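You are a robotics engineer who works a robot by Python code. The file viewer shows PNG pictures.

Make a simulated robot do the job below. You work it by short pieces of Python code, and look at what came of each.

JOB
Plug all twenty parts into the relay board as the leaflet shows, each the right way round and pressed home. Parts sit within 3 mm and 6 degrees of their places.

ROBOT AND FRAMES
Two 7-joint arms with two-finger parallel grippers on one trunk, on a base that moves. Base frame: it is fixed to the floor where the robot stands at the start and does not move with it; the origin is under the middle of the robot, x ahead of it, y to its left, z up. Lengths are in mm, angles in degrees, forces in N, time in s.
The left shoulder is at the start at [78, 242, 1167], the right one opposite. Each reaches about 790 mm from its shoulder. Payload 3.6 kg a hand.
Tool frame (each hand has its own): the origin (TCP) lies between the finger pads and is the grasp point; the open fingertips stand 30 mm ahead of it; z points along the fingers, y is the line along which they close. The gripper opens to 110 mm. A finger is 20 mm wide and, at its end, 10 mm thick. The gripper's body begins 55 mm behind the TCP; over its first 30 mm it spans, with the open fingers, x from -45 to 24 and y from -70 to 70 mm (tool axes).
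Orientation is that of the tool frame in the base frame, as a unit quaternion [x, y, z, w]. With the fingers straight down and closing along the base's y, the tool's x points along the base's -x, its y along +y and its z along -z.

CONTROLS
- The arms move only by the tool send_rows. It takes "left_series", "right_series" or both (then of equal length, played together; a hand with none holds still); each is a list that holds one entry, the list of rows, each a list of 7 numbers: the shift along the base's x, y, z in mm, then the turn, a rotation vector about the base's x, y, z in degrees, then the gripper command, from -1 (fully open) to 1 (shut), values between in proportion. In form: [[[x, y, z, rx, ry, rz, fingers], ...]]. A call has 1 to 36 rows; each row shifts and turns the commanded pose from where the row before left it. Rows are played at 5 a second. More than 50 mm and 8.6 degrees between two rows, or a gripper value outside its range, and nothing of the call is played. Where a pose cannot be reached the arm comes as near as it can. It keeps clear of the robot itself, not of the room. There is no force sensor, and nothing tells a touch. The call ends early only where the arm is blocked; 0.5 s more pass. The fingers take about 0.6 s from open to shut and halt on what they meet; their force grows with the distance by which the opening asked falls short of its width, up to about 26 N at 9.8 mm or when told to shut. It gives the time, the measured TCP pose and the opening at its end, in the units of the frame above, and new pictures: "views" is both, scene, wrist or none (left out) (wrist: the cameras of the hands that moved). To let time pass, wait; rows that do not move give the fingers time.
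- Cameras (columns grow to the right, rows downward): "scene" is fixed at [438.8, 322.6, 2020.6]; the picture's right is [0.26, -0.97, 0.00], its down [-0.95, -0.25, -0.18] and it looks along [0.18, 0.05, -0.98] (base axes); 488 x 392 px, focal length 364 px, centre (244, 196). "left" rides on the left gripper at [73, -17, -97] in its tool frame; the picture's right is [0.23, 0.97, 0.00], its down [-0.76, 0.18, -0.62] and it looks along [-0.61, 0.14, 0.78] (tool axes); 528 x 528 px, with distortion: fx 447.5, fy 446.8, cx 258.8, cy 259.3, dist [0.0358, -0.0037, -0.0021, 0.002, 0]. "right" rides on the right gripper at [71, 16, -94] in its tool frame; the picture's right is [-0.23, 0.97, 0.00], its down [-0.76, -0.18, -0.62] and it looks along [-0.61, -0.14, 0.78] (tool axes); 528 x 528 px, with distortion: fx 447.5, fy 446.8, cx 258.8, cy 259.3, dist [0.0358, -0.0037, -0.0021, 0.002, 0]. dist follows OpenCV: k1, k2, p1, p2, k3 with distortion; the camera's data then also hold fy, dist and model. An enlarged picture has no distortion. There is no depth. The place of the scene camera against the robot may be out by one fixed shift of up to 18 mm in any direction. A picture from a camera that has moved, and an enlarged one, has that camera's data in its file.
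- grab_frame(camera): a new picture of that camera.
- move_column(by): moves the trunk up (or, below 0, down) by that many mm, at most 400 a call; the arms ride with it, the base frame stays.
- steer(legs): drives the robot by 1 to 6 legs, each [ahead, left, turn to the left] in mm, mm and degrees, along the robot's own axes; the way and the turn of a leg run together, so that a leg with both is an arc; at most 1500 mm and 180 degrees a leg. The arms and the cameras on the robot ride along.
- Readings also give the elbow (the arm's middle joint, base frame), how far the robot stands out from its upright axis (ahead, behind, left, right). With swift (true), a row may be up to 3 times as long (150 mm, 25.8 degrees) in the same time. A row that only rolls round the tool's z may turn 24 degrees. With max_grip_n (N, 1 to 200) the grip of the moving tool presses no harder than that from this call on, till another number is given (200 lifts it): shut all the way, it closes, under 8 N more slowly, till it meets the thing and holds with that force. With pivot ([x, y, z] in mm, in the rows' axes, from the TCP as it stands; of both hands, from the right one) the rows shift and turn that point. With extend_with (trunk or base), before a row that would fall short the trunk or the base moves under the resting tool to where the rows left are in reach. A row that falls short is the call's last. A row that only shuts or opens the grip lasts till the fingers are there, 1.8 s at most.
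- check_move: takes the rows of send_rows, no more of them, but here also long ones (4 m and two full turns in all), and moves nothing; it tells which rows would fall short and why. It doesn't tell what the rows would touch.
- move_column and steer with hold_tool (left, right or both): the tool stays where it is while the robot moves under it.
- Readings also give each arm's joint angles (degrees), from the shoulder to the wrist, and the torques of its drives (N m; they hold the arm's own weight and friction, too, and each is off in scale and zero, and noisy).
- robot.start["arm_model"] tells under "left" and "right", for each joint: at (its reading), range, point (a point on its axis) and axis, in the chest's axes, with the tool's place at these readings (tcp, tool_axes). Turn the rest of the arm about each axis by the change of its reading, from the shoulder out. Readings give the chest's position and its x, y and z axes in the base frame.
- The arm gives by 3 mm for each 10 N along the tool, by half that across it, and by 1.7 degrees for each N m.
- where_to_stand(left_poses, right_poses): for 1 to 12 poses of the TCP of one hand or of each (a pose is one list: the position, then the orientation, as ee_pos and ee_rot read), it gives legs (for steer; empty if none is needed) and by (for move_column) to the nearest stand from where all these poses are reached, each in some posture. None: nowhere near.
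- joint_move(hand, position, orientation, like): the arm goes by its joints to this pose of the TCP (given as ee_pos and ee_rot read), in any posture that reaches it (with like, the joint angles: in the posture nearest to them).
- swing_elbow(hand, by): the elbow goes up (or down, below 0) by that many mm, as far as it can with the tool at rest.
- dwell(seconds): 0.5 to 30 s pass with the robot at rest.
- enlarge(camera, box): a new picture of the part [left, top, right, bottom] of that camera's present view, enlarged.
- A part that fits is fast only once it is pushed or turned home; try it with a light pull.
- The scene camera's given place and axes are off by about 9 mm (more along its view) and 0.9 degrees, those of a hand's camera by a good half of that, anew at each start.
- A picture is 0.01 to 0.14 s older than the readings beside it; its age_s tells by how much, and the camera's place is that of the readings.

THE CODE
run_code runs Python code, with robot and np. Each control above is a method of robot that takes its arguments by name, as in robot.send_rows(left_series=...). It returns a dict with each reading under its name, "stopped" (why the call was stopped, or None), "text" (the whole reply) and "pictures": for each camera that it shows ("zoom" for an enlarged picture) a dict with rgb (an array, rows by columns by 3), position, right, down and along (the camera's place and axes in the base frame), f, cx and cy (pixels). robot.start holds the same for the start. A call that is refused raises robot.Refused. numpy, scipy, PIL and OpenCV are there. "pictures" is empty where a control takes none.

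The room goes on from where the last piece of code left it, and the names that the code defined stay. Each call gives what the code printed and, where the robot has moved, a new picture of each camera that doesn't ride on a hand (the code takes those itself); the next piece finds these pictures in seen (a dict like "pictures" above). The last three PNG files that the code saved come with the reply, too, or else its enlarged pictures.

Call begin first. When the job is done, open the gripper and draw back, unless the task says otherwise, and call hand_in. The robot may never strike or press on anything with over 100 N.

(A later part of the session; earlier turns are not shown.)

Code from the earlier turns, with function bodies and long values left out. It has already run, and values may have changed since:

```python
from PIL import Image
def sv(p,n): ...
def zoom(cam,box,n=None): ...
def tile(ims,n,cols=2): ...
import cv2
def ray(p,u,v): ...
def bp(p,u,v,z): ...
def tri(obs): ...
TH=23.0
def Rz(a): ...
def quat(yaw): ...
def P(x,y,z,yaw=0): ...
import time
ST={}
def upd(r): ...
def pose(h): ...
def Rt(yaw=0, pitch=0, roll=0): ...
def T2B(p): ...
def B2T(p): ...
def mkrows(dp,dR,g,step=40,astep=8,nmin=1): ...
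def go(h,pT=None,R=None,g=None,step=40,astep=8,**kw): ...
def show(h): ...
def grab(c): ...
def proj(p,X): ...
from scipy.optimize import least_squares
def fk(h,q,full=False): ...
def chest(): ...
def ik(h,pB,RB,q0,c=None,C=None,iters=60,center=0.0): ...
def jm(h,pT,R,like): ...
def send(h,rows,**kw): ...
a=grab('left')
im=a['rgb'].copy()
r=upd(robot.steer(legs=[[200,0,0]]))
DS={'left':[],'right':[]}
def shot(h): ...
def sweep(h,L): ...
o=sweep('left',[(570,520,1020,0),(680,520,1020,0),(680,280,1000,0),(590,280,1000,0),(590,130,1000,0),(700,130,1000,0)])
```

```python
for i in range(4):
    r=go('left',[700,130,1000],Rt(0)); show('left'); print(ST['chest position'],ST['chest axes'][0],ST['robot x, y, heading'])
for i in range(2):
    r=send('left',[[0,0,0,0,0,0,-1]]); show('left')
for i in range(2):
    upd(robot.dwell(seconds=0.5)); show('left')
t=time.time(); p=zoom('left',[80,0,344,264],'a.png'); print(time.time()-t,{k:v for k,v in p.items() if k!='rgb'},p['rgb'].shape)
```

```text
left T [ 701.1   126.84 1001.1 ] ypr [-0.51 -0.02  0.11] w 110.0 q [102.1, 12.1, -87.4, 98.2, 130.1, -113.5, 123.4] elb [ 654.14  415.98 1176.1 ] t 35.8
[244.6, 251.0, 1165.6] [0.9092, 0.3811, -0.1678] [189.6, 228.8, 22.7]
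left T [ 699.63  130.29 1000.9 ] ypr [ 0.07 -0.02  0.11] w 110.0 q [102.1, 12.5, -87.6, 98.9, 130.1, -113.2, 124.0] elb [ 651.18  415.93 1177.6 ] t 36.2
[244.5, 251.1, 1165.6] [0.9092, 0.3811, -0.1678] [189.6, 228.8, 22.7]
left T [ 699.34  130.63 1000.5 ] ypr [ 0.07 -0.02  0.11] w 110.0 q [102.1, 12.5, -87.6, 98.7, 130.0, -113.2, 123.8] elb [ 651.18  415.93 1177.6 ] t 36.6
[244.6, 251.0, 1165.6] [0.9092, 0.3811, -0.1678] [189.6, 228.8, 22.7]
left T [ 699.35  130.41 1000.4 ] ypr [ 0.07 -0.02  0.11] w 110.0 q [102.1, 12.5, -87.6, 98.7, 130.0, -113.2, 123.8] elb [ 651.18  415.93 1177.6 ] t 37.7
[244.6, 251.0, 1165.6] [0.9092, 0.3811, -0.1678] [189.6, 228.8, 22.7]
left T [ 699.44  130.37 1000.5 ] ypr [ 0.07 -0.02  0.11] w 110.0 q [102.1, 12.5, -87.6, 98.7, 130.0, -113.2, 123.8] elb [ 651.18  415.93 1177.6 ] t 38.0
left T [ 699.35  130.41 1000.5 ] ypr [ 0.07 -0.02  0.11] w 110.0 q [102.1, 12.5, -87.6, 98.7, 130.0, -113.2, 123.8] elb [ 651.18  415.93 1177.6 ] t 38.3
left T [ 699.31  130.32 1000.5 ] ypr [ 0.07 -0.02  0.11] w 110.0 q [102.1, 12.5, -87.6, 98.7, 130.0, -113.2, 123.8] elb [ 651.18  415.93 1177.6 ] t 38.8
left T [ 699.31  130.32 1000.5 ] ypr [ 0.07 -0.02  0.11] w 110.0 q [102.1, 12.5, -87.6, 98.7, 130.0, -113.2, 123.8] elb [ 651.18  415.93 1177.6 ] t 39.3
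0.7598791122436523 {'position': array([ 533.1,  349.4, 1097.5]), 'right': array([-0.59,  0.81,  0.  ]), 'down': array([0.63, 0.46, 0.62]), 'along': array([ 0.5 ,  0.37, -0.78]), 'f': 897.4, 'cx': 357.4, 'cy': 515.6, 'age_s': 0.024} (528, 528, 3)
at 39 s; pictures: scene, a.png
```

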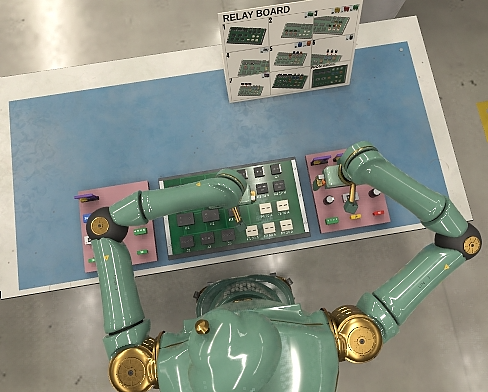

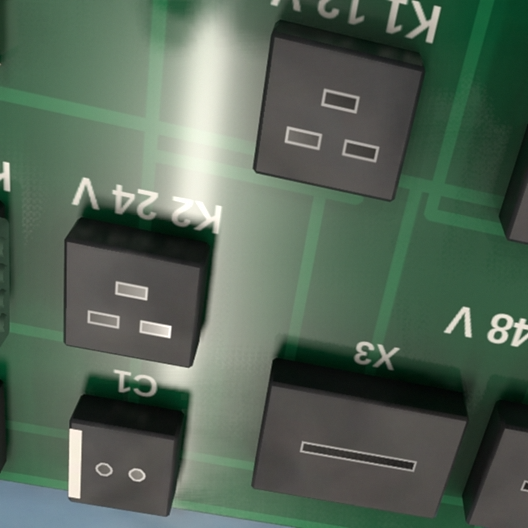

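```python
def zshot(h,box):
    r=robot.enlarge(camera=h,box=[int(round(b)) for b in box]); p=r['pictures']['zoom']
    p['tp'],p['tR']=pose(h); p['hand']=h; p['q']=list(ST[h+'_joint angles']); p['box']=box
    return p
VS={'left':[],'right':[]}
BOX={'left':[[20,0,310,290],[200,0,500,300]],'right':[[20,0,330,310],[200,0,500,300]]}
def sweep(h,L):
    out=[]
    for x,y,z,yaw,*pr in L:
        go(h,[x,y,z],Rt(yaw,*pr),step=25,astep=6)
        upd(robot.dwell(seconds=0.6))
        v=[zshot(h,b) for b in BOX[h]]
        VS[h].append(v); out+=v; show(h)
    return out
o=sweep('left',[(700,130,1000,0),(740,60,970,0),(640,50,980,0),(600,130,960,0),(600,250,970,0),(690,250,960,0),(720,230,1020,0,12),(650,180,1000,30),(700,280,980,-45),(770,290,980,-90),(700,200,960,-90),(640,260,1000,-90),(780,130,980,-90),(660,110,980,-90),(680,200,1000,-60,0,12),(640,200,1000,-10,-12,0)])
tile([cv2.resize(p['rgb'],(264,264),interpolation=cv2.INTER_AREA) for p in o],'a.png',8)
```

```text
left T [ 700.75  128.08 1000.6 ] ypr [-0.04  0.09 -0.45] w 110.0 q [101.7, 12.6, -87.3, 98.6, 129.7, -112.9, 123.5] elb [ 652.1   415.54 1172.4 ] t 40.4
left T [740.28  58.17 967.4 ] ypr [-0.04 -0.14  0.09] w 110.0 q [96.7, -2.3, -86.8, 76.3, 123.2, -113.1, 115.8] elb [ 653.57  335.83 1149.3 ] t 42.3
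left T [638.16  51.77 984.8 ] ypr [-0.04  0.09  0.14] w 110.0 q [101.7, -1.2, -89.6, 97.4, 127.5, -109.7, 134.3] elb [ 654.2   340.12 1173.7 ] t 44.3
left T [602.08 126.72 959.3 ] ypr [ 0.07 -0.09 -0.14] w 110.0 q [99.2, 11.9, -92.5, 117.9, 122.2, -106.5, 140.2] elb [ 652.44  408.66 1163.3 ] t 46.1
left T [600.36 255.75 968.9 ] ypr [ 0.07 -0.09 -0.14] w 110.0 q [99.2, 37.9, -90.7, 134.9, 123.9, -108.7, 132.2] elb [ 606.15  544.01 1159.7 ] t 48.2
left T [687.37 247.82 957.8 ] ypr [ 0.07 -0.09 -0.14] w 110.0 q [96.5, 34.3, -89.3, 115.9, 122.5, -109.5, 117.2] elb [ 616.65  524.99 1148.9 ] t 50.2
left T [ 717.91  230.95 1019.9 ] ypr [-0.02 12.19  0.02] w 110.0 q [105.3, 27.0, -89.5, 96.8, 147.1, -118.9, 111.3] elb [ 634.4   491.06 1190.7 ] t 52.0
left T [ 651.57  178.83 1002.7 ] ypr [29.57  0.24  0.22] w 110.0 q [110.6, 22.0, -96.0, 115.6, 130.2, -101.5, 154.0] elb [ 634.88  468.37 1218.4 ] t 54.2
left T [703.11 280.8  979.3 ] ypr [-44.56   0.13  -0.19] w 110.0 q [93.0, 39.0, -80.5, 114.9, 128.3, -119.6, 71.8] elb [ 600.94  548.39 1137.6 ] t 57.8
left T [769.03 289.97 979.  ] ypr [-90.16   0.    -0.  ] w 110.0 q [85.1, 33.1, -69.2, 98.6, 127.5, -131.2, 19.9] elb [ 614.41  524.31 1102.4 ] t 60.3
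left T [700.37 198.85 961.4 ] ypr [-90.16  -0.1    0.06] w 110.0 q [86.3, 23.8, -76.6, 108.5, 125.4, -126.4, 37.2] elb [ 633.25  475.03 1097.2 ] t 62.3
left T [ 639.82  260.95 1000.7 ] ypr [-90.16  -0.06  -0.1 ] w 110.0 q [92.5, 37.3, -76.2, 127.3, 135.5, -126.0, 43.9] elb [ 610.47  545.75 1136.1 ] t 64.1
left T [779.64 131.2  981.6 ] ypr [-89.74   0.06   0.1 ] w 110.0 q [88.9, 6.5, -72.7, 78.8, 123.1, -130.1, 26.7] elb [ 650.42  385.72 1112.9 ] t 66.7
left T [657.94 108.88 977.  ] ypr [-89.74   0.06   0.1 ] w 110.0 q [91.0, 8.4, -80.6, 104.2, 127.1, -124.3, 48.6] elb [ 651.22  393.75 1122.2 ] t 68.8
left T [ 682.57  198.37 1000.9 ] ypr [-60.12  -0.41  12.06] w 110.0 q [105.1, 18.4, -91.7, 107.7, 138.4, -125.3, 73.2] elb [ 646.13  445.99 1192.7 ] t 71.0
left T [ 637.47  201.65 1000.8 ] ypr [-10.19 -11.96  -0.09] w 110.0 q [110.8, 26.1, -95.1, 129.3, 118.6, -104.1, 126.0] elb [ 631.81  488.79 1214.4 ] t 73.7
at 74 s; pictures: scene
```

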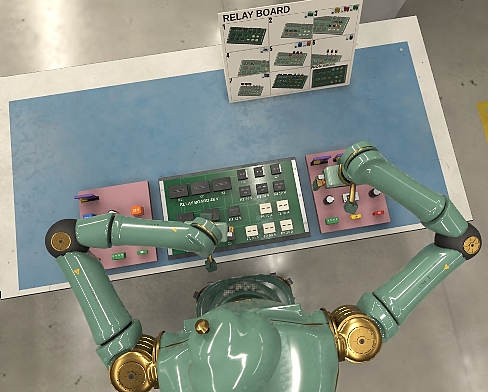

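```python
oL=o
go('left',[640,300,1030],Rt(0)); go('left',[680,500,1030],Rt(0)); show('left')
go('right',[680,-100,1030],Rt(0))
o=sweep('right',[(700,-10,1000,0),(740,40,970,0),(600,0,980,0),(600,140,960,0),(620,230,980,0),(700,220,970,0),(720,60,1020,0,12),(650,80,1000,-30),(700,-20,980,45),(770,-40,980,90),(700,60,960,90),(640,0,1000,90),(780,140,980,90),(660,160,980,90),(680,80,1000,60,0,-12),(640,80,1000,10,-12,0)])
tile([cv2.resize(p['rgb'],(180,180),interpolation=cv2.INTER_AREA) for p in oL],'a.png',8)
tile([cv2.resize(p['rgb'],(180,180),interpolation=cv2.INTER_AREA) for p in o],'b.png',8)
```

```text
left T [ 682.62  498.18 1024.3 ] ypr [0.07 0.22 0.05] w 110.0 q [112.5, 74.9, -92.8, 117.0, 138.0, -119.7, 83.6] elb [ 455.04  671.48 1177.6 ] t 76.4
right T [699.83  -8.96 996.4 ] ypr [ 0.07  0.   -0.  ] w 109.8 q [97.2, 38.7, -83.2, 114.8, 130.4, -117.8, 115.4] elb [ 600.98 -281.5  1159.8 ] t 79.4
right T [741.23  38.65 970.7 ] ypr [ 0.07  0.   -0.  ] w 109.8 q [94.1, 27.8, -83.9, 101.2, 124.8, -116.2, 111.4] elb [ 623.72 -225.64 1140.6 ] t 81.1
right T [599.78  -1.03 979.9 ] ypr [ 0.07  0.36 -0.04] w 109.8 q [98.0, 41.1, -86.8, 135.8, 128.1, -112.9, 131.5] elb [ 593.85 -292.16 1159.2 ] t 83.3
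right T [598.09 139.6  960.1 ] ypr [-0.04 -0.14  0.09] w 109.8 q [97.4, 12.3, -90.5, 118.9, 122.9, -109.6, 141.7] elb [ 651.   -142.93 1150.5 ] t 85.6
right T [621.31 230.89 981.1 ] ypr [-0.04  0.14 -0.09] w 109.8 q [99.6, -4.0, -88.4, 97.7, 126.8, -111.8, 138.1] elb [ 648.84  -55.64 1164.5 ] t 87.4
right T [700.38 219.6  970.  ] ypr [-0.04  0.14 -0.09] w 109.8 q [95.7, -2.4, -86.3, 84.0, 123.8, -114.6, 123.9] elb [ 649.9   -64.14 1144.1 ] t 89.3
right T [ 718.01   62.52 1017.7 ] ypr [-0.07 11.88  0.32] w 109.8 q [100.5, 22.9, -83.9, 94.6, 146.1, -123.9, 116.5] elb [ 637.25 -204.77 1170.5 ] t 91.7
right T [ 651.62   78.1  1002.3 ] ypr [-30.11   0.2   -0.15] w 109.8 q [105.7, 24.5, -91.1, 117.0, 130.3, -108.0, 156.8] elb [ 634.4  -205.84 1194.5 ] t 93.8
right T [700.4  -20.17 976.8 ] ypr [44.98 -0.09  0.13] w 109.8 q [86.0, 39.6, -73.3, 115.6, 128.8, -126.8, 73.7] elb [ 591.98 -283.76 1112.3 ] t 97.4
right T [771.37 -39.54 981.2 ] ypr [90.41 -0.03  0.16] w 109.8 q [79.9, 33.9, -61.3, 99.1, 129.7, -139.9, 22.0] elb [ 602.75 -261.72 1083.6 ] t 100.0
right T [698.79  60.25 961.9 ] ypr [89.84 -0.1   0.06] w 109.8 q [80.1, 24.0, -69.9, 109.6, 127.3, -135.5, 41.0] elb [ 620.27 -209.19 1075.3 ] t 101.9
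right T [640.31   2.07 999.6 ] ypr [89.75  0.22 -0.28] w 109.8 q [86.6, 37.2, -70.5, 127.0, 138.5, -133.9, 47.6] elb [ 598.6  -272.02 1113.5 ] t 103.8
right T [780.67 138.48 979.2 ] ypr [90.26  0.1  -0.06] w 109.8 q [83.9, 4.5, -65.9, 77.9, 121.7, -138.2, 28.9] elb [ 648.14 -103.36 1090.  ] t 106.5
right T [660.33 159.03 981.9 ] ypr [89.75 -0.25  0.03] w 109.8 q [86.8, 7.9, -75.5, 104.8, 129.4, -133.1, 52.9] elb [ 645.73 -120.81 1102.4 ] t 108.5
right T [679.87  79.91 999.1 ] ypr [ 60.15  -0.07 -12.09] w 109.8 q [101.3, 16.7, -88.2, 106.2, 139.4, -130.5, 76.4] elb [ 646.66 -169.55 1174.5 ] t 110.8
right T [639.32  79.08 998.2 ] ypr [ 10.09 -12.04   0.14] w 109.8 q [105.0, 24.2, -90.6, 127.5, 118.9, -110.5, 128.8] elb [ 637.03 -207.07 1189.5 ] t 113.5
at 113 s; pictures: scene, a.png, b.png
```

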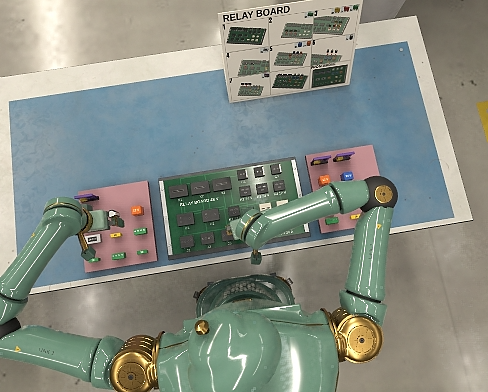

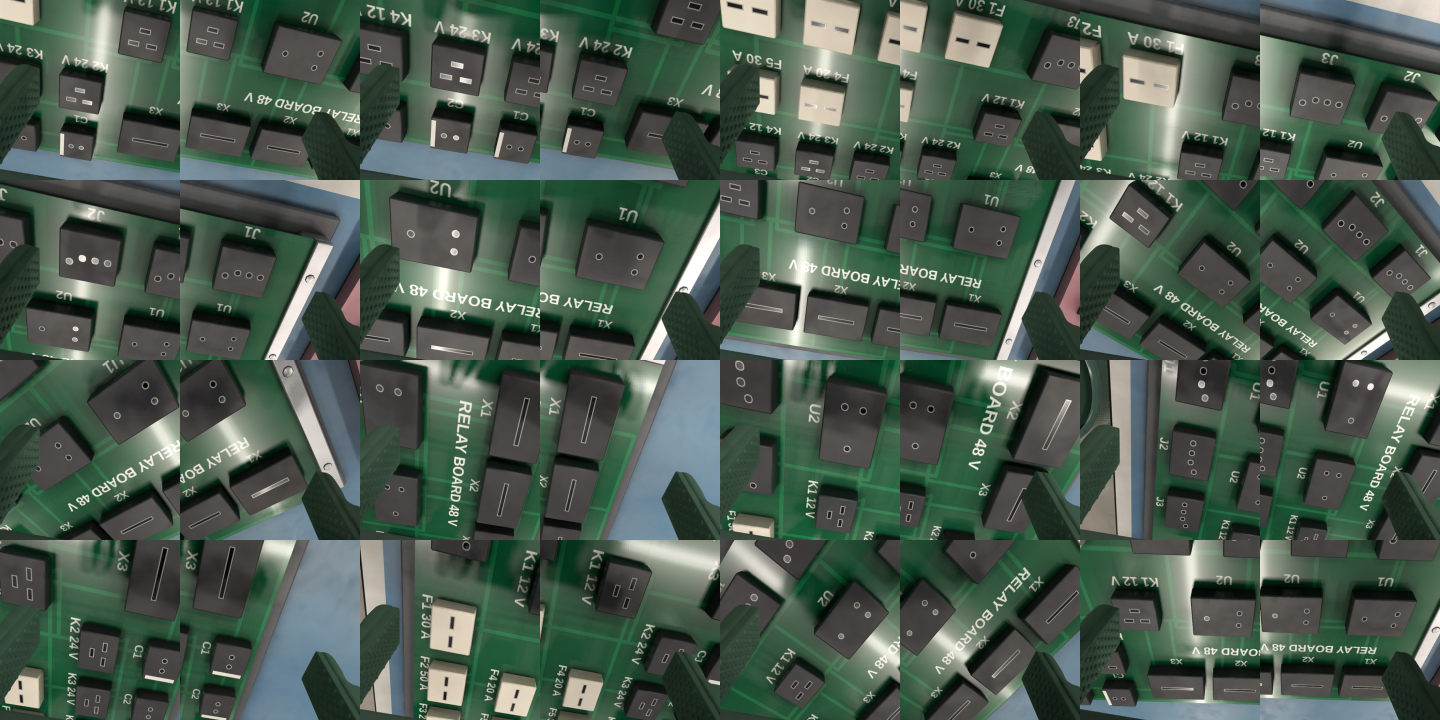

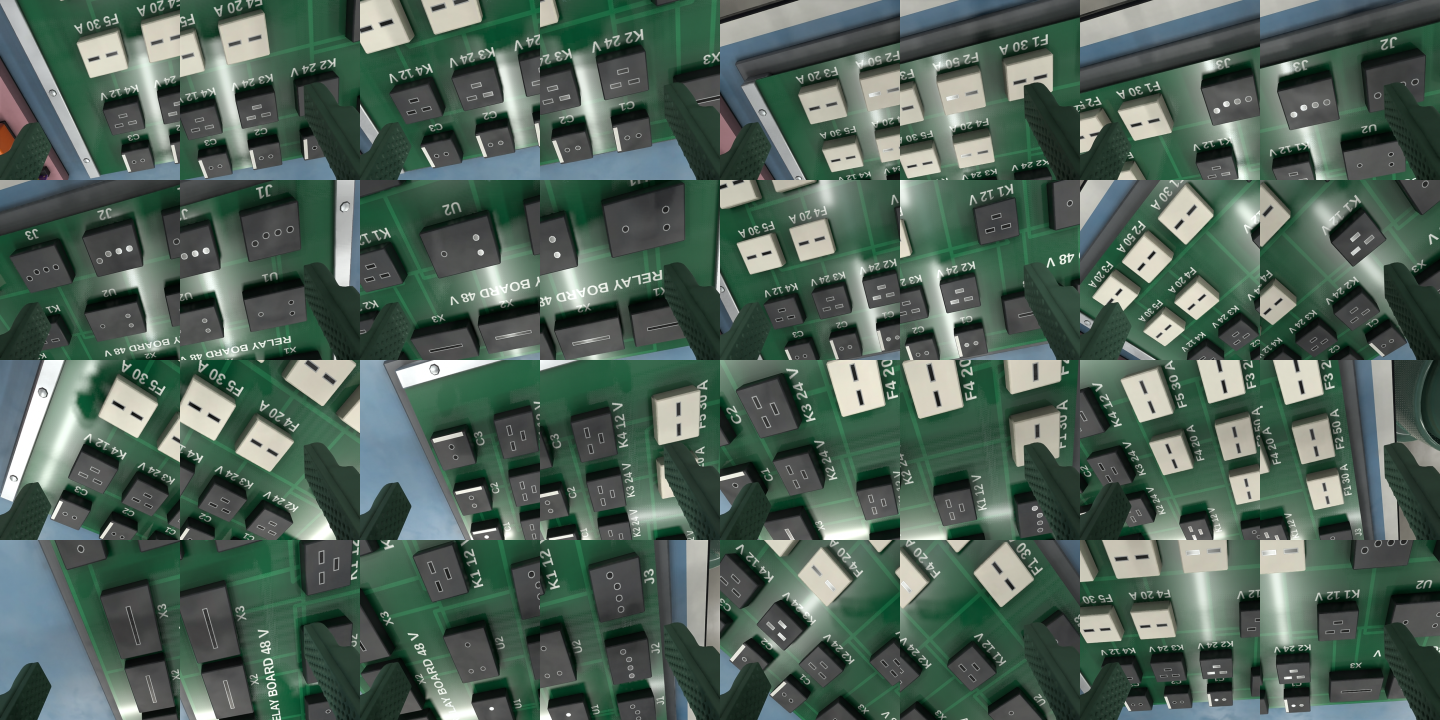

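```python
go('right',[660,-50,1030],Rt(0)); go('right',[680,-230,1030],Rt(0))
import pickle
pickle.dump(VS,open('VS.pkl','wb'))
CAL={'left':np.zeros(7),'right':np.zeros(7)}  # rotvec(deg), t(mm) in camera frame, f scale (%)
def camRT(p,cal=None,dv=None):
    """camera->table-frame rotation, position"""
    R=np.array([p['right'],p['down'],p['along']],float).T; U,_,Vt=np.linalg.svd(R); R=U@Vt
    t=np.array(p['position'],float); fs=1
    if 'hand' in p:
        c=CAL[p['hand']] if cal is None else cal
        t=t+R@c[3:6]; R=R@cv2.Rodrigues(np.radians(c[:3]))[0]; fs=1+c[6]/100
    R=Rz(-TH)@R; t=Rz(-TH)@t
    if dv is None: dv=p.get('dv')
    if dv is not None:
        R=cv2.Rodrigues(np.radians(dv[:3]))[0]@R; t=t+dv[3:]
    return R,t,fs
def pj(p,X):
    R,t,fs=camRT(p); c=(np.atleast_2d(np.array(X,float))-t)@R
    x=c[:,0]/c[:,2]; y=c[:,1]/c[:,2]
    if p.get('dist') is not None:
        k1,k2,p1,p2,k3=p['dist']; r2=x*x+y*y; s=1+k1*r2+k2*r2*r2
        x,y=x*s+2*p1*x*y+p2*(r2+2*x*x), y*s+p1*(r2+2*y*y)+2*p2*x*y
    return np.stack([p['f']*fs*x+p['cx'],p.get('fy',p['f'])*fs*y+p['cy']],1)
def rayT(p,u,v):
    R,t,fs=camRT(p)
    if p.get('dist') is not None:
        K=np.array([[p['f']*fs,0,p['cx']],[0,p.get('fy',p['f'])*fs,p['cy']],[0,0,1.]])
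        x,y=cv2.undistortPoints(np.array([[[u,v]]],float),K,np.array(p['dist'],float))[0,0]
    else: x,y=(u-p['cx'])/p['f']/fs,(v-p['cy'])/p['f']/fs
    d=R@np.array([x,y,1]); return t,d/np.linalg.norm(d)
def bpT(p,u,v,z):
    t,d=rayT(p,u,v); return t+d*(z-t[2])/d[2]
def triT(obs):
    A=np.zeros((3,3));b=np.zeros(3);rs=[rayT(*o) for o in obs]
    for t,d in rs: M=np.eye(3)-np.outer(d,d); A+=M; b+=M@t
    X=np.linalg.solve(A+1e-9*np.eye(3),b)
    return X,np.array([np.linalg.norm(np.cross(X-t,d)) for t,d in rs])
def ortho(p,xc,yc,z,hx,hy,s=3.0):
    """top view, up=+x, left=+y. returns image, valid"""
    H,W=int(2*hx*s),int(2*hy*s)
    xs=xc+hx-(np.arange(H)+.5)/s; ys=yc+hy-(np.arange(W)+.5)/s
    X=np.stack([np.repeat(xs,W),np.tile(ys,H),np.full(H*W,z)],1)
    uv=pj(p,X).reshape(H,W,2).astype(np.float32)
    im=cv2.remap(p['rgb'],uv[...,0],uv[...,1],cv2.INTER_LINEAR)
    h,w=p['rgb'].shape[:2]
    val=(uv[...,0]>1)&(uv[...,0]<w-2)&(uv[...,1]>1)&(uv[...,1]<h-2)
    return im,val,uv
IM=[]
for h in VS:
    for vi,v in enumerate(VS[h]):
        for p in v: p['vid']=(h,vi); IM.append(p)
sift=cv2.SIFT_create(contrastThreshold=0.03)
t=time.time()
for p in IM:
    im,val,uv=ortho(p,725,135,845,150,230,3.0)
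    g=cv2.cvtColor(im,cv2.COLOR_RGB2GRAY)
    m=cv2.erode(val.astype(np.uint8),np.ones((21,21),np.uint8))
    kp=sift.detect(g,m); seen_=set(); k2=[]
    for k in kp:
        key=(round(k.pt[0]),round(k.pt[1]))
        if key in seen_ or k.size>16: continue
        seen_.add(key); k.angle=0; k2.append(k)
    k2,de=sift.compute(g,k2)
    pts=np.array([k.pt for k in k2],np.float32)
    p['kxy']=pts/3; p['kde']=de/np.linalg.norm(de,axis=1,keepdims=True)
    p['kuv']=cv2.remap(uv,pts[:,:1].copy(),pts[:,1:].copy(),cv2.INTER_LINEAR)[:,0].astype(float)
print(time.time()-t,[len(p['kxy']) for p in IM])
im,val,uv=ortho(IM[0],725,135,845,150,230,2.0); im2=ortho(IM[44],725,135,845,150,230,2.0)[0]
Image.fromarray((im//2+im2//2)).save('a.png')
```

```text
36.600284576416016 [372, 391, 344, 256, 420, 314, 249, 222, 220, 139, 311, 173, 377, 303, 305, 294, 255, 196, 291, 119, 224, 196, 190, 364, 358, 113, 284, 344, 229, 299, 331, 268, 376, 475, 379, 328, 307, 414, 323, 264, 390, 361, 450, 367, 607, 505, 507, 415, 392, 412, 258, 516, 380, 315, 573, 328, 131, 378, 342, 307, 453, 253, 528, 325]
at 116 s; pictures: scene, a.png
```

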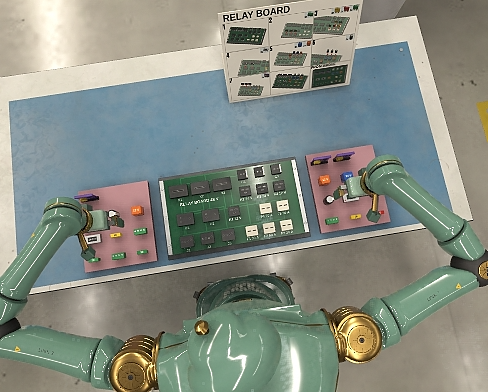

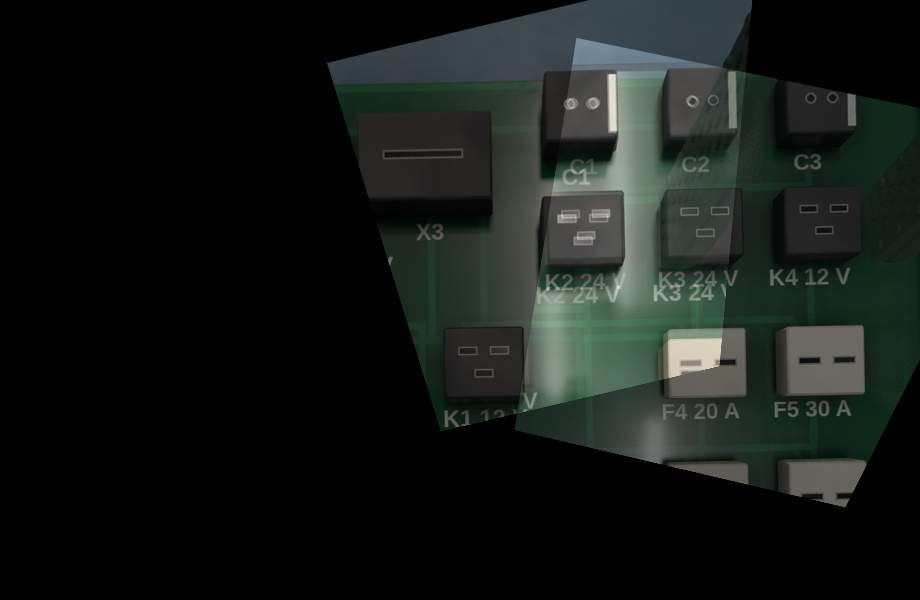

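```python
import scipy.sparse as sp
from scipy.sparse.linalg import spsolve
def rays_all(p):
    R,t,fs=camRT(p); uv=p['kuv']; d=np.c_[(uv[:,0]-p['cx'])/p['f']/fs,(uv[:,1]-p['cy'])/p['f']/fs,np.ones(len(uv))]@R.T
    return t,d/np.linalg.norm(d,axis=1,keepdims=True)
def tracks(IM,gate=22,epi=4.0,zr=(815,870)):
    par={}
    def find(a):
        while par.setdefault(a,a)!=a: par[a]=par[par[a]]; a=par[a]
        return a
    RA=[rays_all(p) for p in IM]; n=0
    for i,p in enumerate(IM):
        for j in range(i+1,len(IM)):
            q=IM[j]
            D=np.linalg.norm(p['kxy'][:,None]-q['kxy'][None],axis=2)
            S=np.sqrt(np.maximum(2-2*p['kde']@q['kde'].T,0)); S[D>gate]=9
            if S.shape[1]<2: continue
            o=np.argsort(S,1)[:,:2]; b=S[np.arange(len(S)),o[:,0]]; b2=S[np.arange(len(S)),o[:,1]]; back=S.argmin(0)
            for a in np.where((b<0.33)&(b<0.7*b2))[0]:
                k=o[a,0]
                if back[k]!=a: continue
                t1,d1=RA[i][0],RA[i][1][a]; t2,d2=RA[j][0],RA[j][1][k]
                if p['vid']==q['vid']:
                    continue
                nn=np.cross(d1,d2); L=np.linalg.norm(nn)
                if L<0.05 or abs(nn@(t2-t1))/L>epi: continue
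                s=np.cross(t2-t1,d2)@nn/L**2; z=t1[2]+s*d1[2]
                if not zr[0]<z<zr[1]: continue
                par[find((i,a))]=find((j,k)); n+=1
    G={}
    for a in list(par): G.setdefault(find(a),[]).append(a)
    T=[g for g in G.values() if len(set(i for i,_ in g))==len(g) and len(set(IM[i]['vid'] for i,_ in g))>=3]
    print(n,'matches',len(T),'tracks',sum(map(len,T)),'obs'); return T
def BA(IM,T,sp_=0.5,sr=0.15,sig=0.7,iters=8):
    vids=sorted(set(p['vid'] for p in IM)); vi={v:i for i,v in enumerate(vids)}; hs=['left','right']
    X=np.array([triT([(IM[i],*IM[i]['kuv'][k]) for i,k in g])[0] for g in T])
    DV=np.zeros((len(vids),6)); 
    for p in IM:
        if p.get('dv') is not None: DV[vi[p['vid']]]=p['dv']
    C=np.array([CAL[h] for h in hs])
    by={}
    for ti,g in enumerate(T):
        for i,k in g: by.setdefault(i,[]).append((ti,k))
    nC,nV=14,6*len(vids); N=nC+nV+3*len(T)
    def f(p,c,dv,Xs):
        R,t,fs=camRT(p,c,dv); cc=(Xs-t)@R
        return np.stack([p['f']*fs*cc[:,0]/cc[:,2]+p['cx'],p['f']*fs*cc[:,1]/cc[:,2]+p['cy']],1)
    for it in range(iters):
        rows=[];cols=[];vals=[];res=[];m=0;allr=[]
        for i,L in by.items():
            p=IM[i]; ti=np.array([a for a,_ in L]); uv=p['kuv'][[b for _,b in L]]; hi=hs.index(p['hand']); v=vi[p['vid']]
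            u0=f(p,C[hi],DV[v],X[ti]); r=(uv-u0); e=np.linalg.norm(r,axis=1); allr+=list(e)
            k=max(1.0,8*0.5**it); w=1/np.sqrt(1+(e/k)**2)/sig; W=np.repeat(w,2); n=len(W); ri=m+np.arange(n)
            for j in range(7):
                c=C[hi].copy(); c[j]+=1e-3; rows.append(ri); cols.append(np.full(n,hi*7+j)); vals.append((f(p,c,DV[v],X[ti])-u0).ravel()*1e3*W)
            for j in range(6):
                d=DV[v].copy(); d[j]+=1e-3; rows.append(ri); cols.append(np.full(n,nC+v*6+j)); vals.append((f(p,C[hi],d,X[ti])-u0).ravel()*1e3*W)
            for j in range(3):
                x=X[ti].copy(); x[:,j]+=1e-3; rows.append(ri); cols.append(np.repeat(nC+nV+ti*3+j,2)); vals.append((f(p,C[hi],DV[v],x)-u0).ravel()*1e3*W)
            res.append(r.ravel()*W); m+=n
        pw=np.r_[np.tile([1/1.,1/1.,1/1.,1/6,1/6,1/6,1/1.],2),np.tile([1/sr]*3+[1/sp_]*3,len(vids))]
        rows.append(m+np.arange(len(pw))); cols.append(np.arange(len(pw))); vals.append(pw); res.append(-pw*np.r_[C.ravel(),DV.ravel()]); m+=len(pw)
        J=sp.csr_matrix((np.concatenate(vals),(np.concatenate(rows),np.concatenate(cols))),shape=(m,N)); r=np.concatenate(res)
        H=(J.T@J+1e-6*sp.eye(N)).tocsc(); d=spsolve(H,J.T@r)
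        C+=d[:nC].reshape(2,7); DV+=d[nC:nC+nV].reshape(-1,6); X+=d[nC+nV:].reshape(-1,3)
    print('median px',np.median(allr),'90%',np.percentile(allr,90))
    for i,h in enumerate(hs): CAL[h]=C[i]
    for p in IM: p['dv']=DV[vi[p['vid']]]
    E=np.zeros((N,14)); E[:14]=np.eye(14); cov=sp.linalg.splu(H).solve(E)[:14]
    print('cal',C,'\nsd',np.sqrt(np.diag(cov)).reshape(2,7)); print('dv rms',np.sqrt((DV**2).mean(0)))
    return X,DV
T=tracks(IM); X,DV=BA(IM,T)
print(DV); print(np.histogram(X[:,2],bins=np.arange(815,870,2)))
```

```text
14586 matches 805 tracks 6004 obs
median px 0.1280502543611502 90% 0.47804168696838545
cal [[ -0.3    0.18  -0.16  -0.01   6.05  -3.58   0.12]
 [  0.22  -0.01   0.04   5.21   0.04 -15.74   0.06]] 
sd [[0.05 0.06 0.07 0.24 0.71 0.94 0.09]
 [0.06 0.06 0.07 0.25 0.7  0.95 0.1 ]]
dv rms [0.08 0.06 0.06 0.37 0.44 0.38]
[[-0.02  0.02  0.06  0.04  0.05 -0.57]
 [-0.12 -0.01  0.03 -0.06  0.01  0.39]
 [ 0.01  0.14  0.1   0.18  0.01  0.03]
 [-0.03 -0.07 -0.02  0.4  -0.33  0.43]
 [ 0.02  0.03 -0.03  0.13  0.08 -0.44]
 [ 0.08  0.   -0.08 -0.13  0.15 -0.14]
 [ 0.03 -0.02 -0.04  0.35  0.11 -0.64]
 [-0.11  0.01 -0.04 -0.08 -1.44  0.41]
 [-0.15 -0.08  0.05  0.35  0.31  0.89]
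 [ 0.17  0.04 -0.05 -0.46  0.73 -0.11]
 [ 0.03  0.01  0.02  0.26 -0.11 -0.7 ]
 [ 0.03 -0.    0.02 -0.22  0.25  0.02]
 [-0.12 -0.09  0.06  0.49 -0.32  0.26]
 [-0.09 -0.11 -0.05  0.62 -0.39  0.17]
 [ 0.02  0.05 -0.04 -0.13 -0.09 -0.02]
 [ 0.01 -0.05  0.04 -0.09  0.15 -0.08]
 [-0.11 -0.02  0.01  0.06 -0.73  0.02]
 [ 0.12  0.06 -0.02 -0.47  0.12  0.3 ]
 [ 0.05  0.01  0.   -0.51 -0.4   0.28]
 [-0.06  0.02 -0.08  0.   -0.31  0.01]
 [ 0.01  0.13 -0.14 -0.02 -0.56 -0.61]
 [-0.07  0.05 -0.03 -0.73  0.21  0.51]
 [-0.07  0.01  0.11  0.25 -0.11  0.01]
 [ 0.07  0.07 -0.03  0.21  0.05 -0.55]
 [ 0.07  0.1   0.02 -0.79  0.5  -0.24]
 [ 0.11 -0.05  0.12  0.03  0.33  0.42]
 [ 0.06  0.   -0.02  0.6   0.36 -0.12]
 [ 0.05  0.09  0.01 -0.81  0.41 -0.35]
 [ 0.08 -0.03  0.    0.05 -0.15  0.35]
 [ 0.06 -0.11  0.06  0.19  0.19  0.2 ]
 [ 0.02  0.02 -0.04  0.12 -0.09  0.05]
 [ 0.04  0.01  0.06  0.15  1.01 -0.18]]
(array([  1,   0,   0,   0,   0,   1,   0,   3,   0,   0,   1,   0,   2,   2,   0,   1,   0,   1,   0,   1,   0,   3,   7,  11, 660,   4,   5]), array([815, 817, 819, 821, 823, 825, 827, 829, 831, 833, 835, 837, 839, 841, 843, 845, 847, 849, 851, 853, 855, 857, 859, 861, 863, 865, 867, 869]))
at 116 s; pictures: none, as the robot has not moved
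```

```python
def feats(p,z=871,xc=725,yc=135,hx=150,hy=230):
    im,val,uv=ortho(p,xc,yc,z,hx,hy,3.5)
    g=cv2.cvtColor(im,cv2.COLOR_RGB2GRAY)
    m=cv2.erode(val.astype(np.uint8),np.ones((21,21),np.uint8))
    kp=sift.detect(g,m); seen_=set(); k2=[]
    for k in kp:
        key=(round(k.pt[0]),round(k.pt[1]))
        if key in seen_ or k.size>18: continue
        seen_.add(key); k.angle=0; k2.append(k)
    k2,de=sift.compute(g,k2)
    pts=np.array([k.pt for k in k2],np.float32)
    p['kxy']=pts/3.5; p['kde']=de/np.linalg.norm(de,axis=1,keepdims=True)
    p['kuv']=cv2.remap(uv,pts[:,:1].copy(),pts[:,1:].copy(),cv2.INTER_LINEAR)[:,0].astype(float)
for p in IM: feats(p)
T=tracks(IM,gate=16,epi=0.6,zr=(840,900)); X,DV=BA(IM,T,sp_=0.45,sr=0.1,sig=0.5)
h_,b_=np.histogram(X[:,2],bins=np.arange(850,895,1)); print(dict(zip(b_.tolist(),h_.tolist())))
```

```text
43591 matches 1227 tracks 10142 obs
median px 0.1385807601162976 90% 0.44153073502598356
cal [[ -0.29   0.15  -0.15   0.11   6.34  -3.67   0.03]
 [  0.22  -0.     0.06   5.19   0.22 -16.02   0.06]] 
sd [[0.03 0.04 0.05 0.19 0.58 0.77 0.04]
 [0.03 0.04 0.05 0.19 0.57 0.77 0.04]]
dv rms [0.06 0.04 0.05 0.49 0.56 0.48]
{850: 1, 851: 0, 852: 0, 853: 0, 854: 1, 855: 0, 856: 0, 857: 0, 858: 0, 859: 0, 860: 0, 861: 1, 862: 1, 863: 614, 864: 145, 865: 1, 866: 0, 867: 1, 868: 0, 869: 2, 870: 1, 871: 0, 872: 1, 873: 1, 874: 0, 875: 1, 876: 2, 877: 2, 878: 17, 879: 45, 880: 387, 881: 2, 882: 0, 883: 0, 884: 0, 885: 1, 886: 0, 887: 0, 888: 0, 889: 0, 890: 0, 891: 0, 892: 0, 893: 0}
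at 116 s; pictures: none, as the robot has not moved
```

```python
ZS=float(np.median(X[(X[:,2]>878)&(X[:,2]<882),2])); print(ZS,np.median(X[X[:,2]<866,2]))
def mosaic(ims,xc,yc,z,hx,hy,s):
    st=[]
    for p in ims:
        c=pj(p,[[xc,yc,z]])[0]
        if max(hx,hy)<60 and (abs(c-264).max()>400): continue
        im,val,uv=ortho(p,xc,yc,z,hx,hy,s)
        if val.mean()<0.02: continue
        a=im.astype(np.float32); a[~val]=np.nan; st.append(a.astype(np.float16))
    import warnings
    with warnings.catch_warnings():
        warnings.simplefilter('ignore'); m=np.nanmedian(np.array(st,np.float32),0)
    return np.nan_to_num(m).astype(np.uint8)
M=mosaic(IM,715,130,ZS,140,220,2.5); Image.fromarray(M).save('a.png')
```

```text
880.1430622117534 863.9348108885177
at 116 s; pictures: a.png
```

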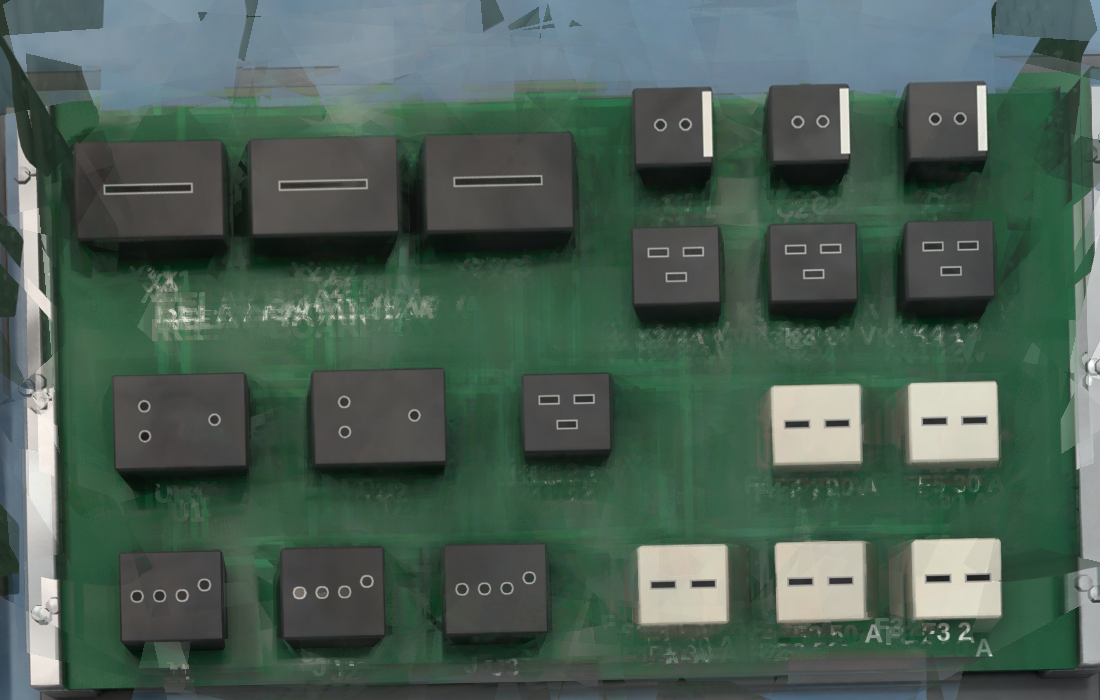

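```python
hp=dict(J1=[(137,596),(160,596),(182,595),(204,585)],J2=[(299,593),(322,592),(345,592),(367,581)],J3=[(462,589),(484,589),(507,588),(529,578)],
F1=[(663,584),(703,584)],F2=[(800,581),(840,580)],F3=[(938,578),(978,577)],F4=[(797,424),(837,423)],F5=[(934,421),(974,420)],
U1=[(144,406),(145,436),(214,420)],U2=[(344,402),(345,432),(414,415)],K1=[(549,399),(584,399),(567,424)],K2=[(658,252),(693,251),(676,277)],K3=[(796,249),(831,248),(814,274)],K4=[(933,246),(968,245),(951,271)],
C1=[(660,125),(685,124)],C2=[(797,122),(822,121)],C3=[(935,119),(960,118)],X1=[(148,188)],X2=[(323,184)],X3=[(498,180)])
HO={}; ims=[]
from scipy import ndimage as ndi
for k,L in hp.items():
    P0=np.array([[715+140-(v+.5)/2.5,130+220-(u+.5)/2.5] for u,v in L]); c=P0.mean(0); s=6
    m=mosaic(IM,c[0],c[1],ZS,22,32,s); g=m.astype(float).mean(2); out=[]
    hw={'J':(3.2,3.2),'U':(3.5,3.5),'C':(3.5,3.5),'K':(3,5.3),'F':(3,6.5),'X':(3,20)}[k[0]]
    for q in P0:
        def cost(z):
            a,b=np.meshgrid(np.arange(-hw[0],hw[0]+.01,.1),np.arange(-hw[1],hw[1]+.01,.1),indexing='ij')
            f=lambda x,y: ndi.map_coordinates(g,[(c[0]+22-x)*s-.5,(c[1]+32-y)*s-.5],order=1)
            return (f(z[0]+a,z[1]+b)-f(z[0]-a,z[1]-b)).ravel()
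        z=least_squares(lambda d:cost(q+d),[0.01,0.01],diff_step=None,x_scale=1).x+q; out.append(z)
        cv2.circle(m,(int((c[1]+32-z[1])*s),int((c[0]+22-z[0])*s)),1,(255,0,0),-1)
    HO[k]=np.array(out); ims.append(m); print(k,HO[k].mean(0),(HO[k]-HO[k].mean(0)).round(2).tolist())
tile(ims,'a.png',4)
```

```text
J1 [617.71 281.68] [[-1.29, 13.49], [-1.1, 4.48], [-0.92, -4.53], [3.31, -13.45]]
J2 [619.12 216.66] [[-1.27, 13.5], [-1.12, 4.48], [-0.91, -4.53], [3.31, -13.44]]
J3 [620.57 151.71] [[-1.29, 13.46], [-1.1, 4.48], [-0.9, -4.51], [3.29, -13.43]]
F1 [621.25  76.68] [[-0.18, 8.02], [0.18, -8.02]]
F2 [622.47  21.72] [[-0.18, 8.04], [0.18, -8.04]]
F3 [623.71 -33.27] [[-0.18, 8.03], [0.18, -8.03]]
F4 [685.43  23.12] [[-0.18, 8.03], [0.18, -8.03]]
F5 [686.66 -31.85] [[-0.18, 8.01], [0.18, -8.01]]
U1 [686.69 282.84] [[5.77, 9.45], [-6.19, 9.19], [0.42, -18.64]]
U2 [688.42 202.86] [[5.78, 9.44], [-6.19, 9.18], [0.42, -18.62]]
K1 [691.85 123.29] [[3.18, 7.08], [3.49, -6.93], [-6.67, -0.15]]
K2 [750.81  79.6 ] [[3.18, 7.07], [3.49, -6.93], [-6.67, -0.15]]
K3 [752.03  24.64] [[3.17, 7.08], [3.49, -6.93], [-6.67, -0.15]]
K4 [753.24 -30.3 ] [[3.18, 7.07], [3.49, -6.93], [-6.67, -0.14]]
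C1 [805.1   80.81] [[-0.11, 5.0], [0.11, -5.0]]
C2 [806.31  25.85] [[-0.11, 5.0], [0.11, -5.0]]
C3 [807.51 -29.09] [[-0.11, 5.0], [0.11, -5.0]]
X1 [779.5  290.71] [[0.0, 0.0]]
X2 [781.04 220.74] [[0.0, 0.0]]
X3 [782.58 150.8 ] [[0.0, 0.0]]
at 116 s; pictures: a.png
```

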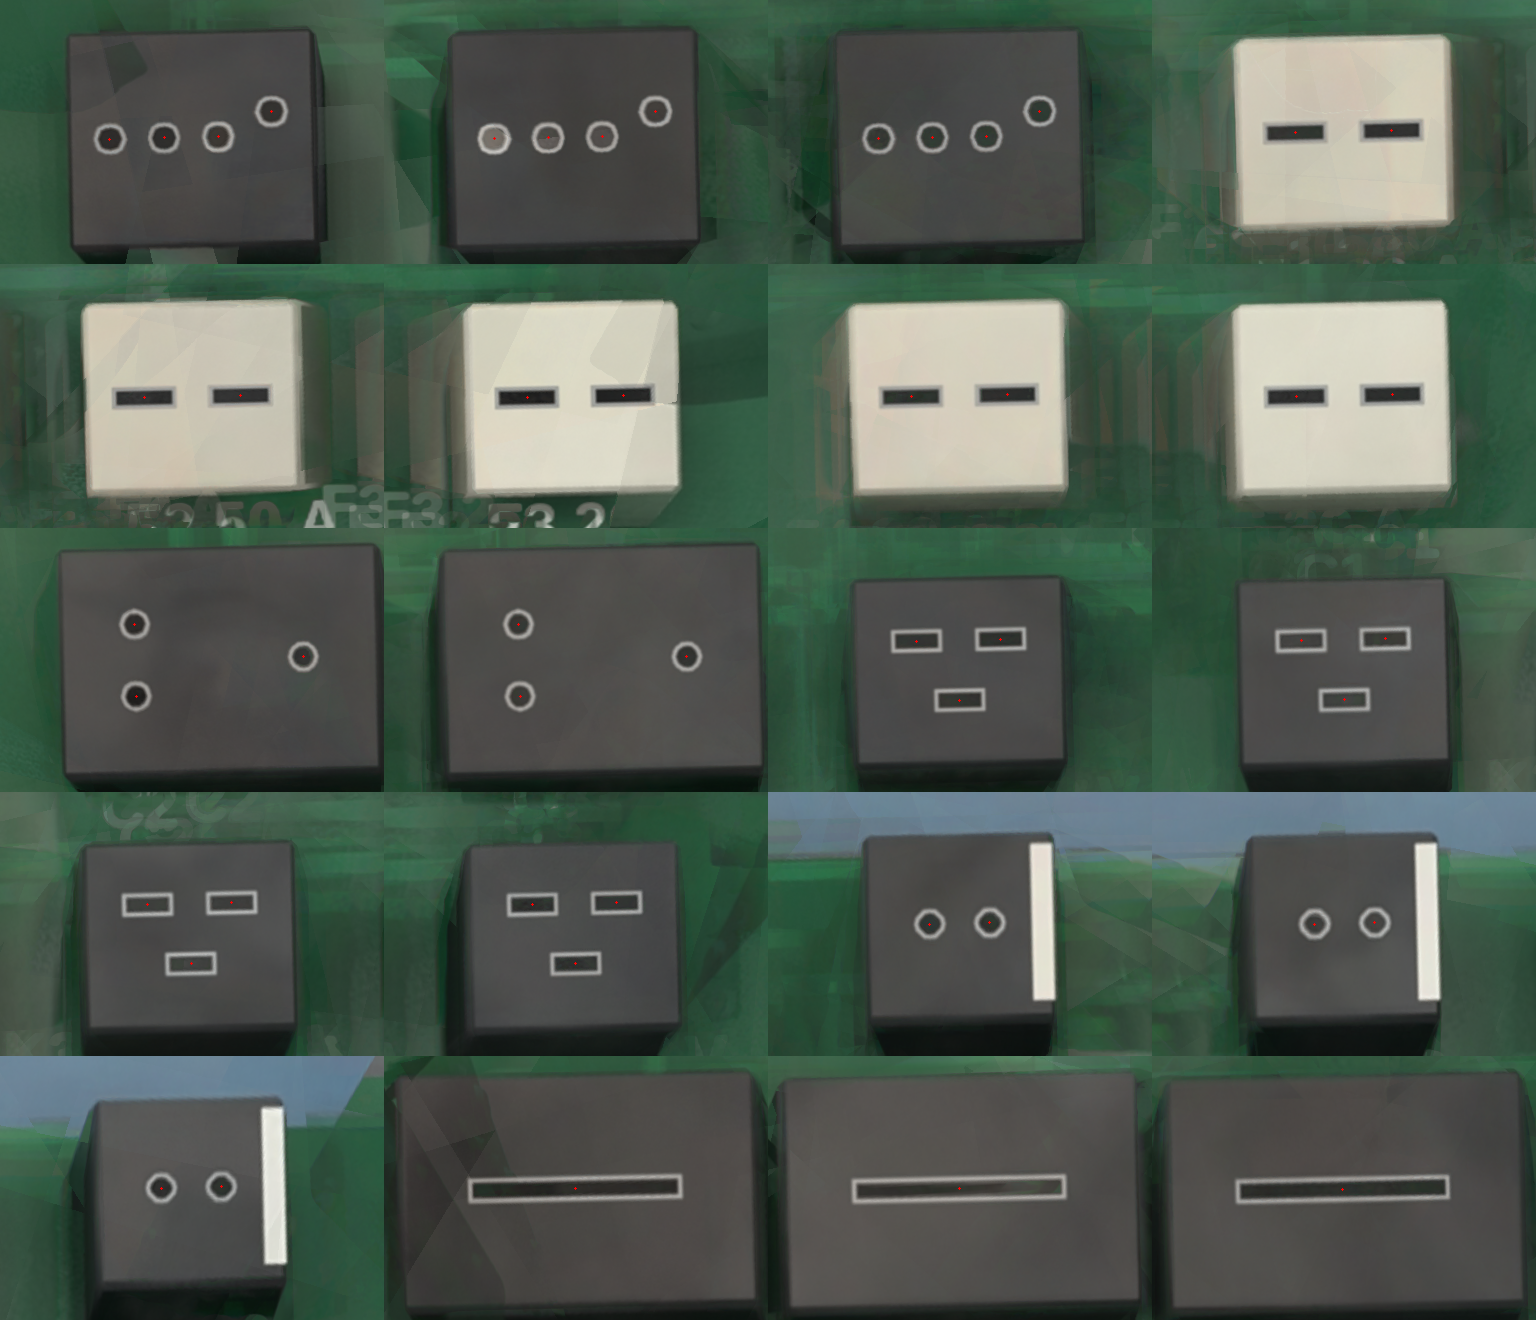

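```python
dA=np.degrees(np.arctan2(HO['F3'].mean(0)[0]-HO['F1'].mean(0)[0],HO['F1'].mean(0)[1]-HO['F3'].mean(0)[1])); print(dA)
Q=Rz(-dA); TH+=dA
for k in HO: HO[k]=HO[k]@Q[:2,:2].T
X=X@Q.T
for p in IM: p['dv']=np.r_[Q@p['dv'][:3],Q@p['dv'][3:]]
SK={}
for k,H in HO.items():
    c=H.mean(0)
    if k[0]=='J': c=np.array([H[:3,0].mean(),c[1]])
    if k[0]=='U': c=np.array([c[0],(H[:2,1].mean()+H[2,1])/2])
    if k[0]=='K': c=np.array([(H[:2,0].mean()+H[2,0])/2,c[1]])
    SK[k]=c; print(k,c,(H-c).round(1).tolist())
nb={h:len(VS[h]) for h in VS}
oL=sweep('left',[(690,490,1030,0),(720,540,1020,0),(650,540,1010,0),(650,440,1010,0),(580,450,1000,0),(580,540,1000,0),(640,590,1020,-90),(760,590,1020,-90),(700,480,1020,-90)])
oR=sweep('right',[(690,-230,1030,0),(720,-260,1020,0),(650,-290,1010,0),(650,-200,1010,0),(580,-200,1000,0),(580,-290,1000,0),(640,-330,1020,90),(760,-330,1020,90),(700,-230,1020,90)])
tile([cv2.resize(p['rgb'],(250,250),interpolation=cv2.INTER_AREA) for p in oL],'a.png',6)
tile([cv2.resize(p['rgb'],(250,250),interpolation=cv2.INTER_AREA) for p in oR],'b.png',6)
```

```text
1.2820656610191523
J1 [622.86 267.78] [[0.0, 13.5], [0.0, 4.5], [-0.0, -4.5], [4.0, -13.5]]
J2 [622.81 202.76] [[0.0, 13.5], [-0.0, 4.5], [-0.0, -4.5], [4.0, -13.5]]
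J3 [622.81 137.78] [[0.0, 13.5], [-0.0, 4.5], [-0.0, -4.5], [4.0, -13.5]]
F1 [622.81  62.76] [[-0.0, 8.0], [0.0, -8.0]]
F2 [622.8    7.79] [[0.0, 8.0], [-0.0, -8.0]]
F3 [622.81 -47.22] [[-0.0, 8.0], [0.0, -8.0]]
F4 [685.77   7.78] [[0.0, 8.0], [-0.0, -8.0]]
F5 [685.78 -47.21] [[0.0, 8.0], [-0.0, -8.0]]
U1 [692.84 262.74] [[6.0, 14.0], [-6.0, 14.0], [0.0, -14.0]]
U2 [692.78 182.75] [[6.0, 14.0], [-6.0, 14.0], [0.0, -14.0]]
K1 [692.77 107.78] [[5.0, 7.0], [5.0, -7.0], [-5.0, 0.0]]
K2 [750.74  62.78] [[5.0, 7.0], [5.0, -7.0], [-5.0, 0.0]]
K3 [750.72   7.81] [[5.0, 7.0], [5.0, -7.0], [-5.0, -0.0]]
K4 [750.7  -47.14] [[5.0, 7.0], [5.0, -7.0], [-5.0, 0.0]]
C1 [806.71  62.78] [[0.0, 5.0], [-0.0, -5.0]]
C2 [806.69   7.8 ] [[-0.0, 5.0], [0.0, -5.0]]
C3 [806.65 -47.15] [[0.0, 5.0], [-0.0, -5.0]]
X1 [785.81 273.2 ] [[0.0, 0.0]]
X2 [785.78 203.21] [[0.0, 0.0]]
X3 [785.76 133.25] [[0.0, 0.0]]
left T [ 690.2   491.56 1030.8 ] ypr [-0.16  0.2   0.16] w 110.0 q [111.1, 76.0, -92.3, 116.6, 137.3, -119.6, 83.0] elb [ 459.96  661.36 1185.6 ] t 117.6
left T [ 720.58  540.16 1021.  ] ypr [ 0.43 -0.25  0.06] w 110.0 q [107.8, 76.4, -91.1, 105.8, 133.6, -118.2, 71.3] elb [ 459.23  662.9  1178.9 ] t 119.3
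left T [ 650.28  538.75 1011.4 ] ypr [-0.27  0.21 -0.42] w 110.0 q [107.0, 87.9, -90.3, 120.8, 134.4, -118.3, 74.6] elb [ 397.76  676.92 1168.8 ] t 121.0
left T [ 648.22  444.45 1008.4 ] ypr [-0.16  0.09  0.14] w 110.0 q [106.1, 76.2, -89.7, 129.7, 134.2, -115.8, 93.6] elb [ 460.42  665.54 1175.4 ] t 122.8
left T [ 580.94  449.25 1001.9 ] ypr [ 0.32 -0.36  0.04] w 110.0 q [105.4, 86.9, -88.9, 143.8, 133.6, -114.9, 97.0] elb [ 405.1  680.3 1172.3] t 124.4
left T [ 580.48  538.2  1000.4 ] ypr [-0.27  0.25 -0.06] w 110.0 q [104.0, 100.5, -86.9, 134.6, 134.6, -118.0, 75.4] elb [ 331.03  682.45 1158.3 ] t 126.8
left T [ 640.23  588.7  1017.5 ] ypr [-89.95   0.1   -0.06] w 110.0 q [101.0, 93.3, -83.0, 116.5, 135.0, -120.5, -23.9] elb [ 371.81  681.16 1166.7 ] t 130.8
left T [ 759.06  588.74 1022.  ] ypr [-89.95   0.1   -0.06] w 110.0 q [99.1, 72.3, -80.8, 90.0, 132.3, -122.5, -28.5] elb [ 479.64  655.12 1166.5 ] t 132.9
left T [ 697.83  479.78 1021.1 ] ypr [-89.79  -0.19   0.12] w 110.0 q [100.7, 73.7, -82.3, 116.2, 135.2, -120.7, -4.3] elb [ 475.08  660.57 1173.4 ] t 134.9
right T [ 690.74 -231.43 1031.1 ] ypr [-0.16 -0.26 -0.41] w 109.8 q [105.2, 70.5, -86.2, 114.3, 136.4, -120.7, 84.1] elb [ 458.94 -401.88 1181.6 ] t 136.1
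right T [ 721.01 -257.7  1017.8 ] ypr [0.09 0.09 0.14] w 109.8 q [102.0, 68.9, -85.1, 105.0, 133.4, -119.3, 75.1] elb [ 469.23 -396.32 1173.2 ] t 137.6
right T [ 652.58 -291.44 1010.7 ] ypr [0.32 0.2  0.16] w 109.8 q [100.6, 83.1, -84.2, 116.9, 133.4, -118.3, 72.2] elb [ 397.74 -422.76 1169.6 ] t 139.5
right T [ 649.86 -198.5  1011.9 ] ypr [-0.38 -0.26 -0.41] w 109.8 q [101.6, 72.7, -84.7, 126.2, 134.0, -117.8, 92.2] elb [ 448.48 -406.82 1171.6 ] t 141.3
right T [ 579.63 -199.51  997.9 ] ypr [ 0.09  0.   -0.  ] w 109.8 q [99.8, 83.4, -84.3, 140.8, 132.7, -114.8, 93.9] elb [ 394.1  -423.53 1167.9 ] t 143.0
right T [ 578.47 -290.37 1003.3 ] ypr [ 0.09  0.   -0.  ] w 109.8 q [97.8, 96.4, -82.3, 131.3, 132.6, -115.7, 71.8] elb [ 321.63 -426.82 1168.8 ] t 144.9
right T [ 640.97 -332.5  1018.1 ] ypr [89.8   0.35 -0.09] w 109.8 q [95.2, 87.7, -77.4, 113.9, 134.9, -121.3, -23.4] elb [ 368.08 -424.3  1165.8 ] t 148.9
right T [ 758.85 -331.16 1020.3 ] ypr [90.05 -0.06 -0.1 ] w 109.8 q [95.2, 66.5, -75.7, 87.0, 131.3, -124.7, -27.7] elb [ 479.58 -394.3  1161.7 ] t 151.0
right T [ 699.31 -229.7  1020.9 ] ypr [89.8   0.03 -0.16] w 109.8 q [97.5, 68.8, -78.7, 112.3, 135.3, -122.7, -5.3] elb [ 468.39 -398.68 1165.  ] t 153.0
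at 153 s; pictures: scene, a.png, b.png
```

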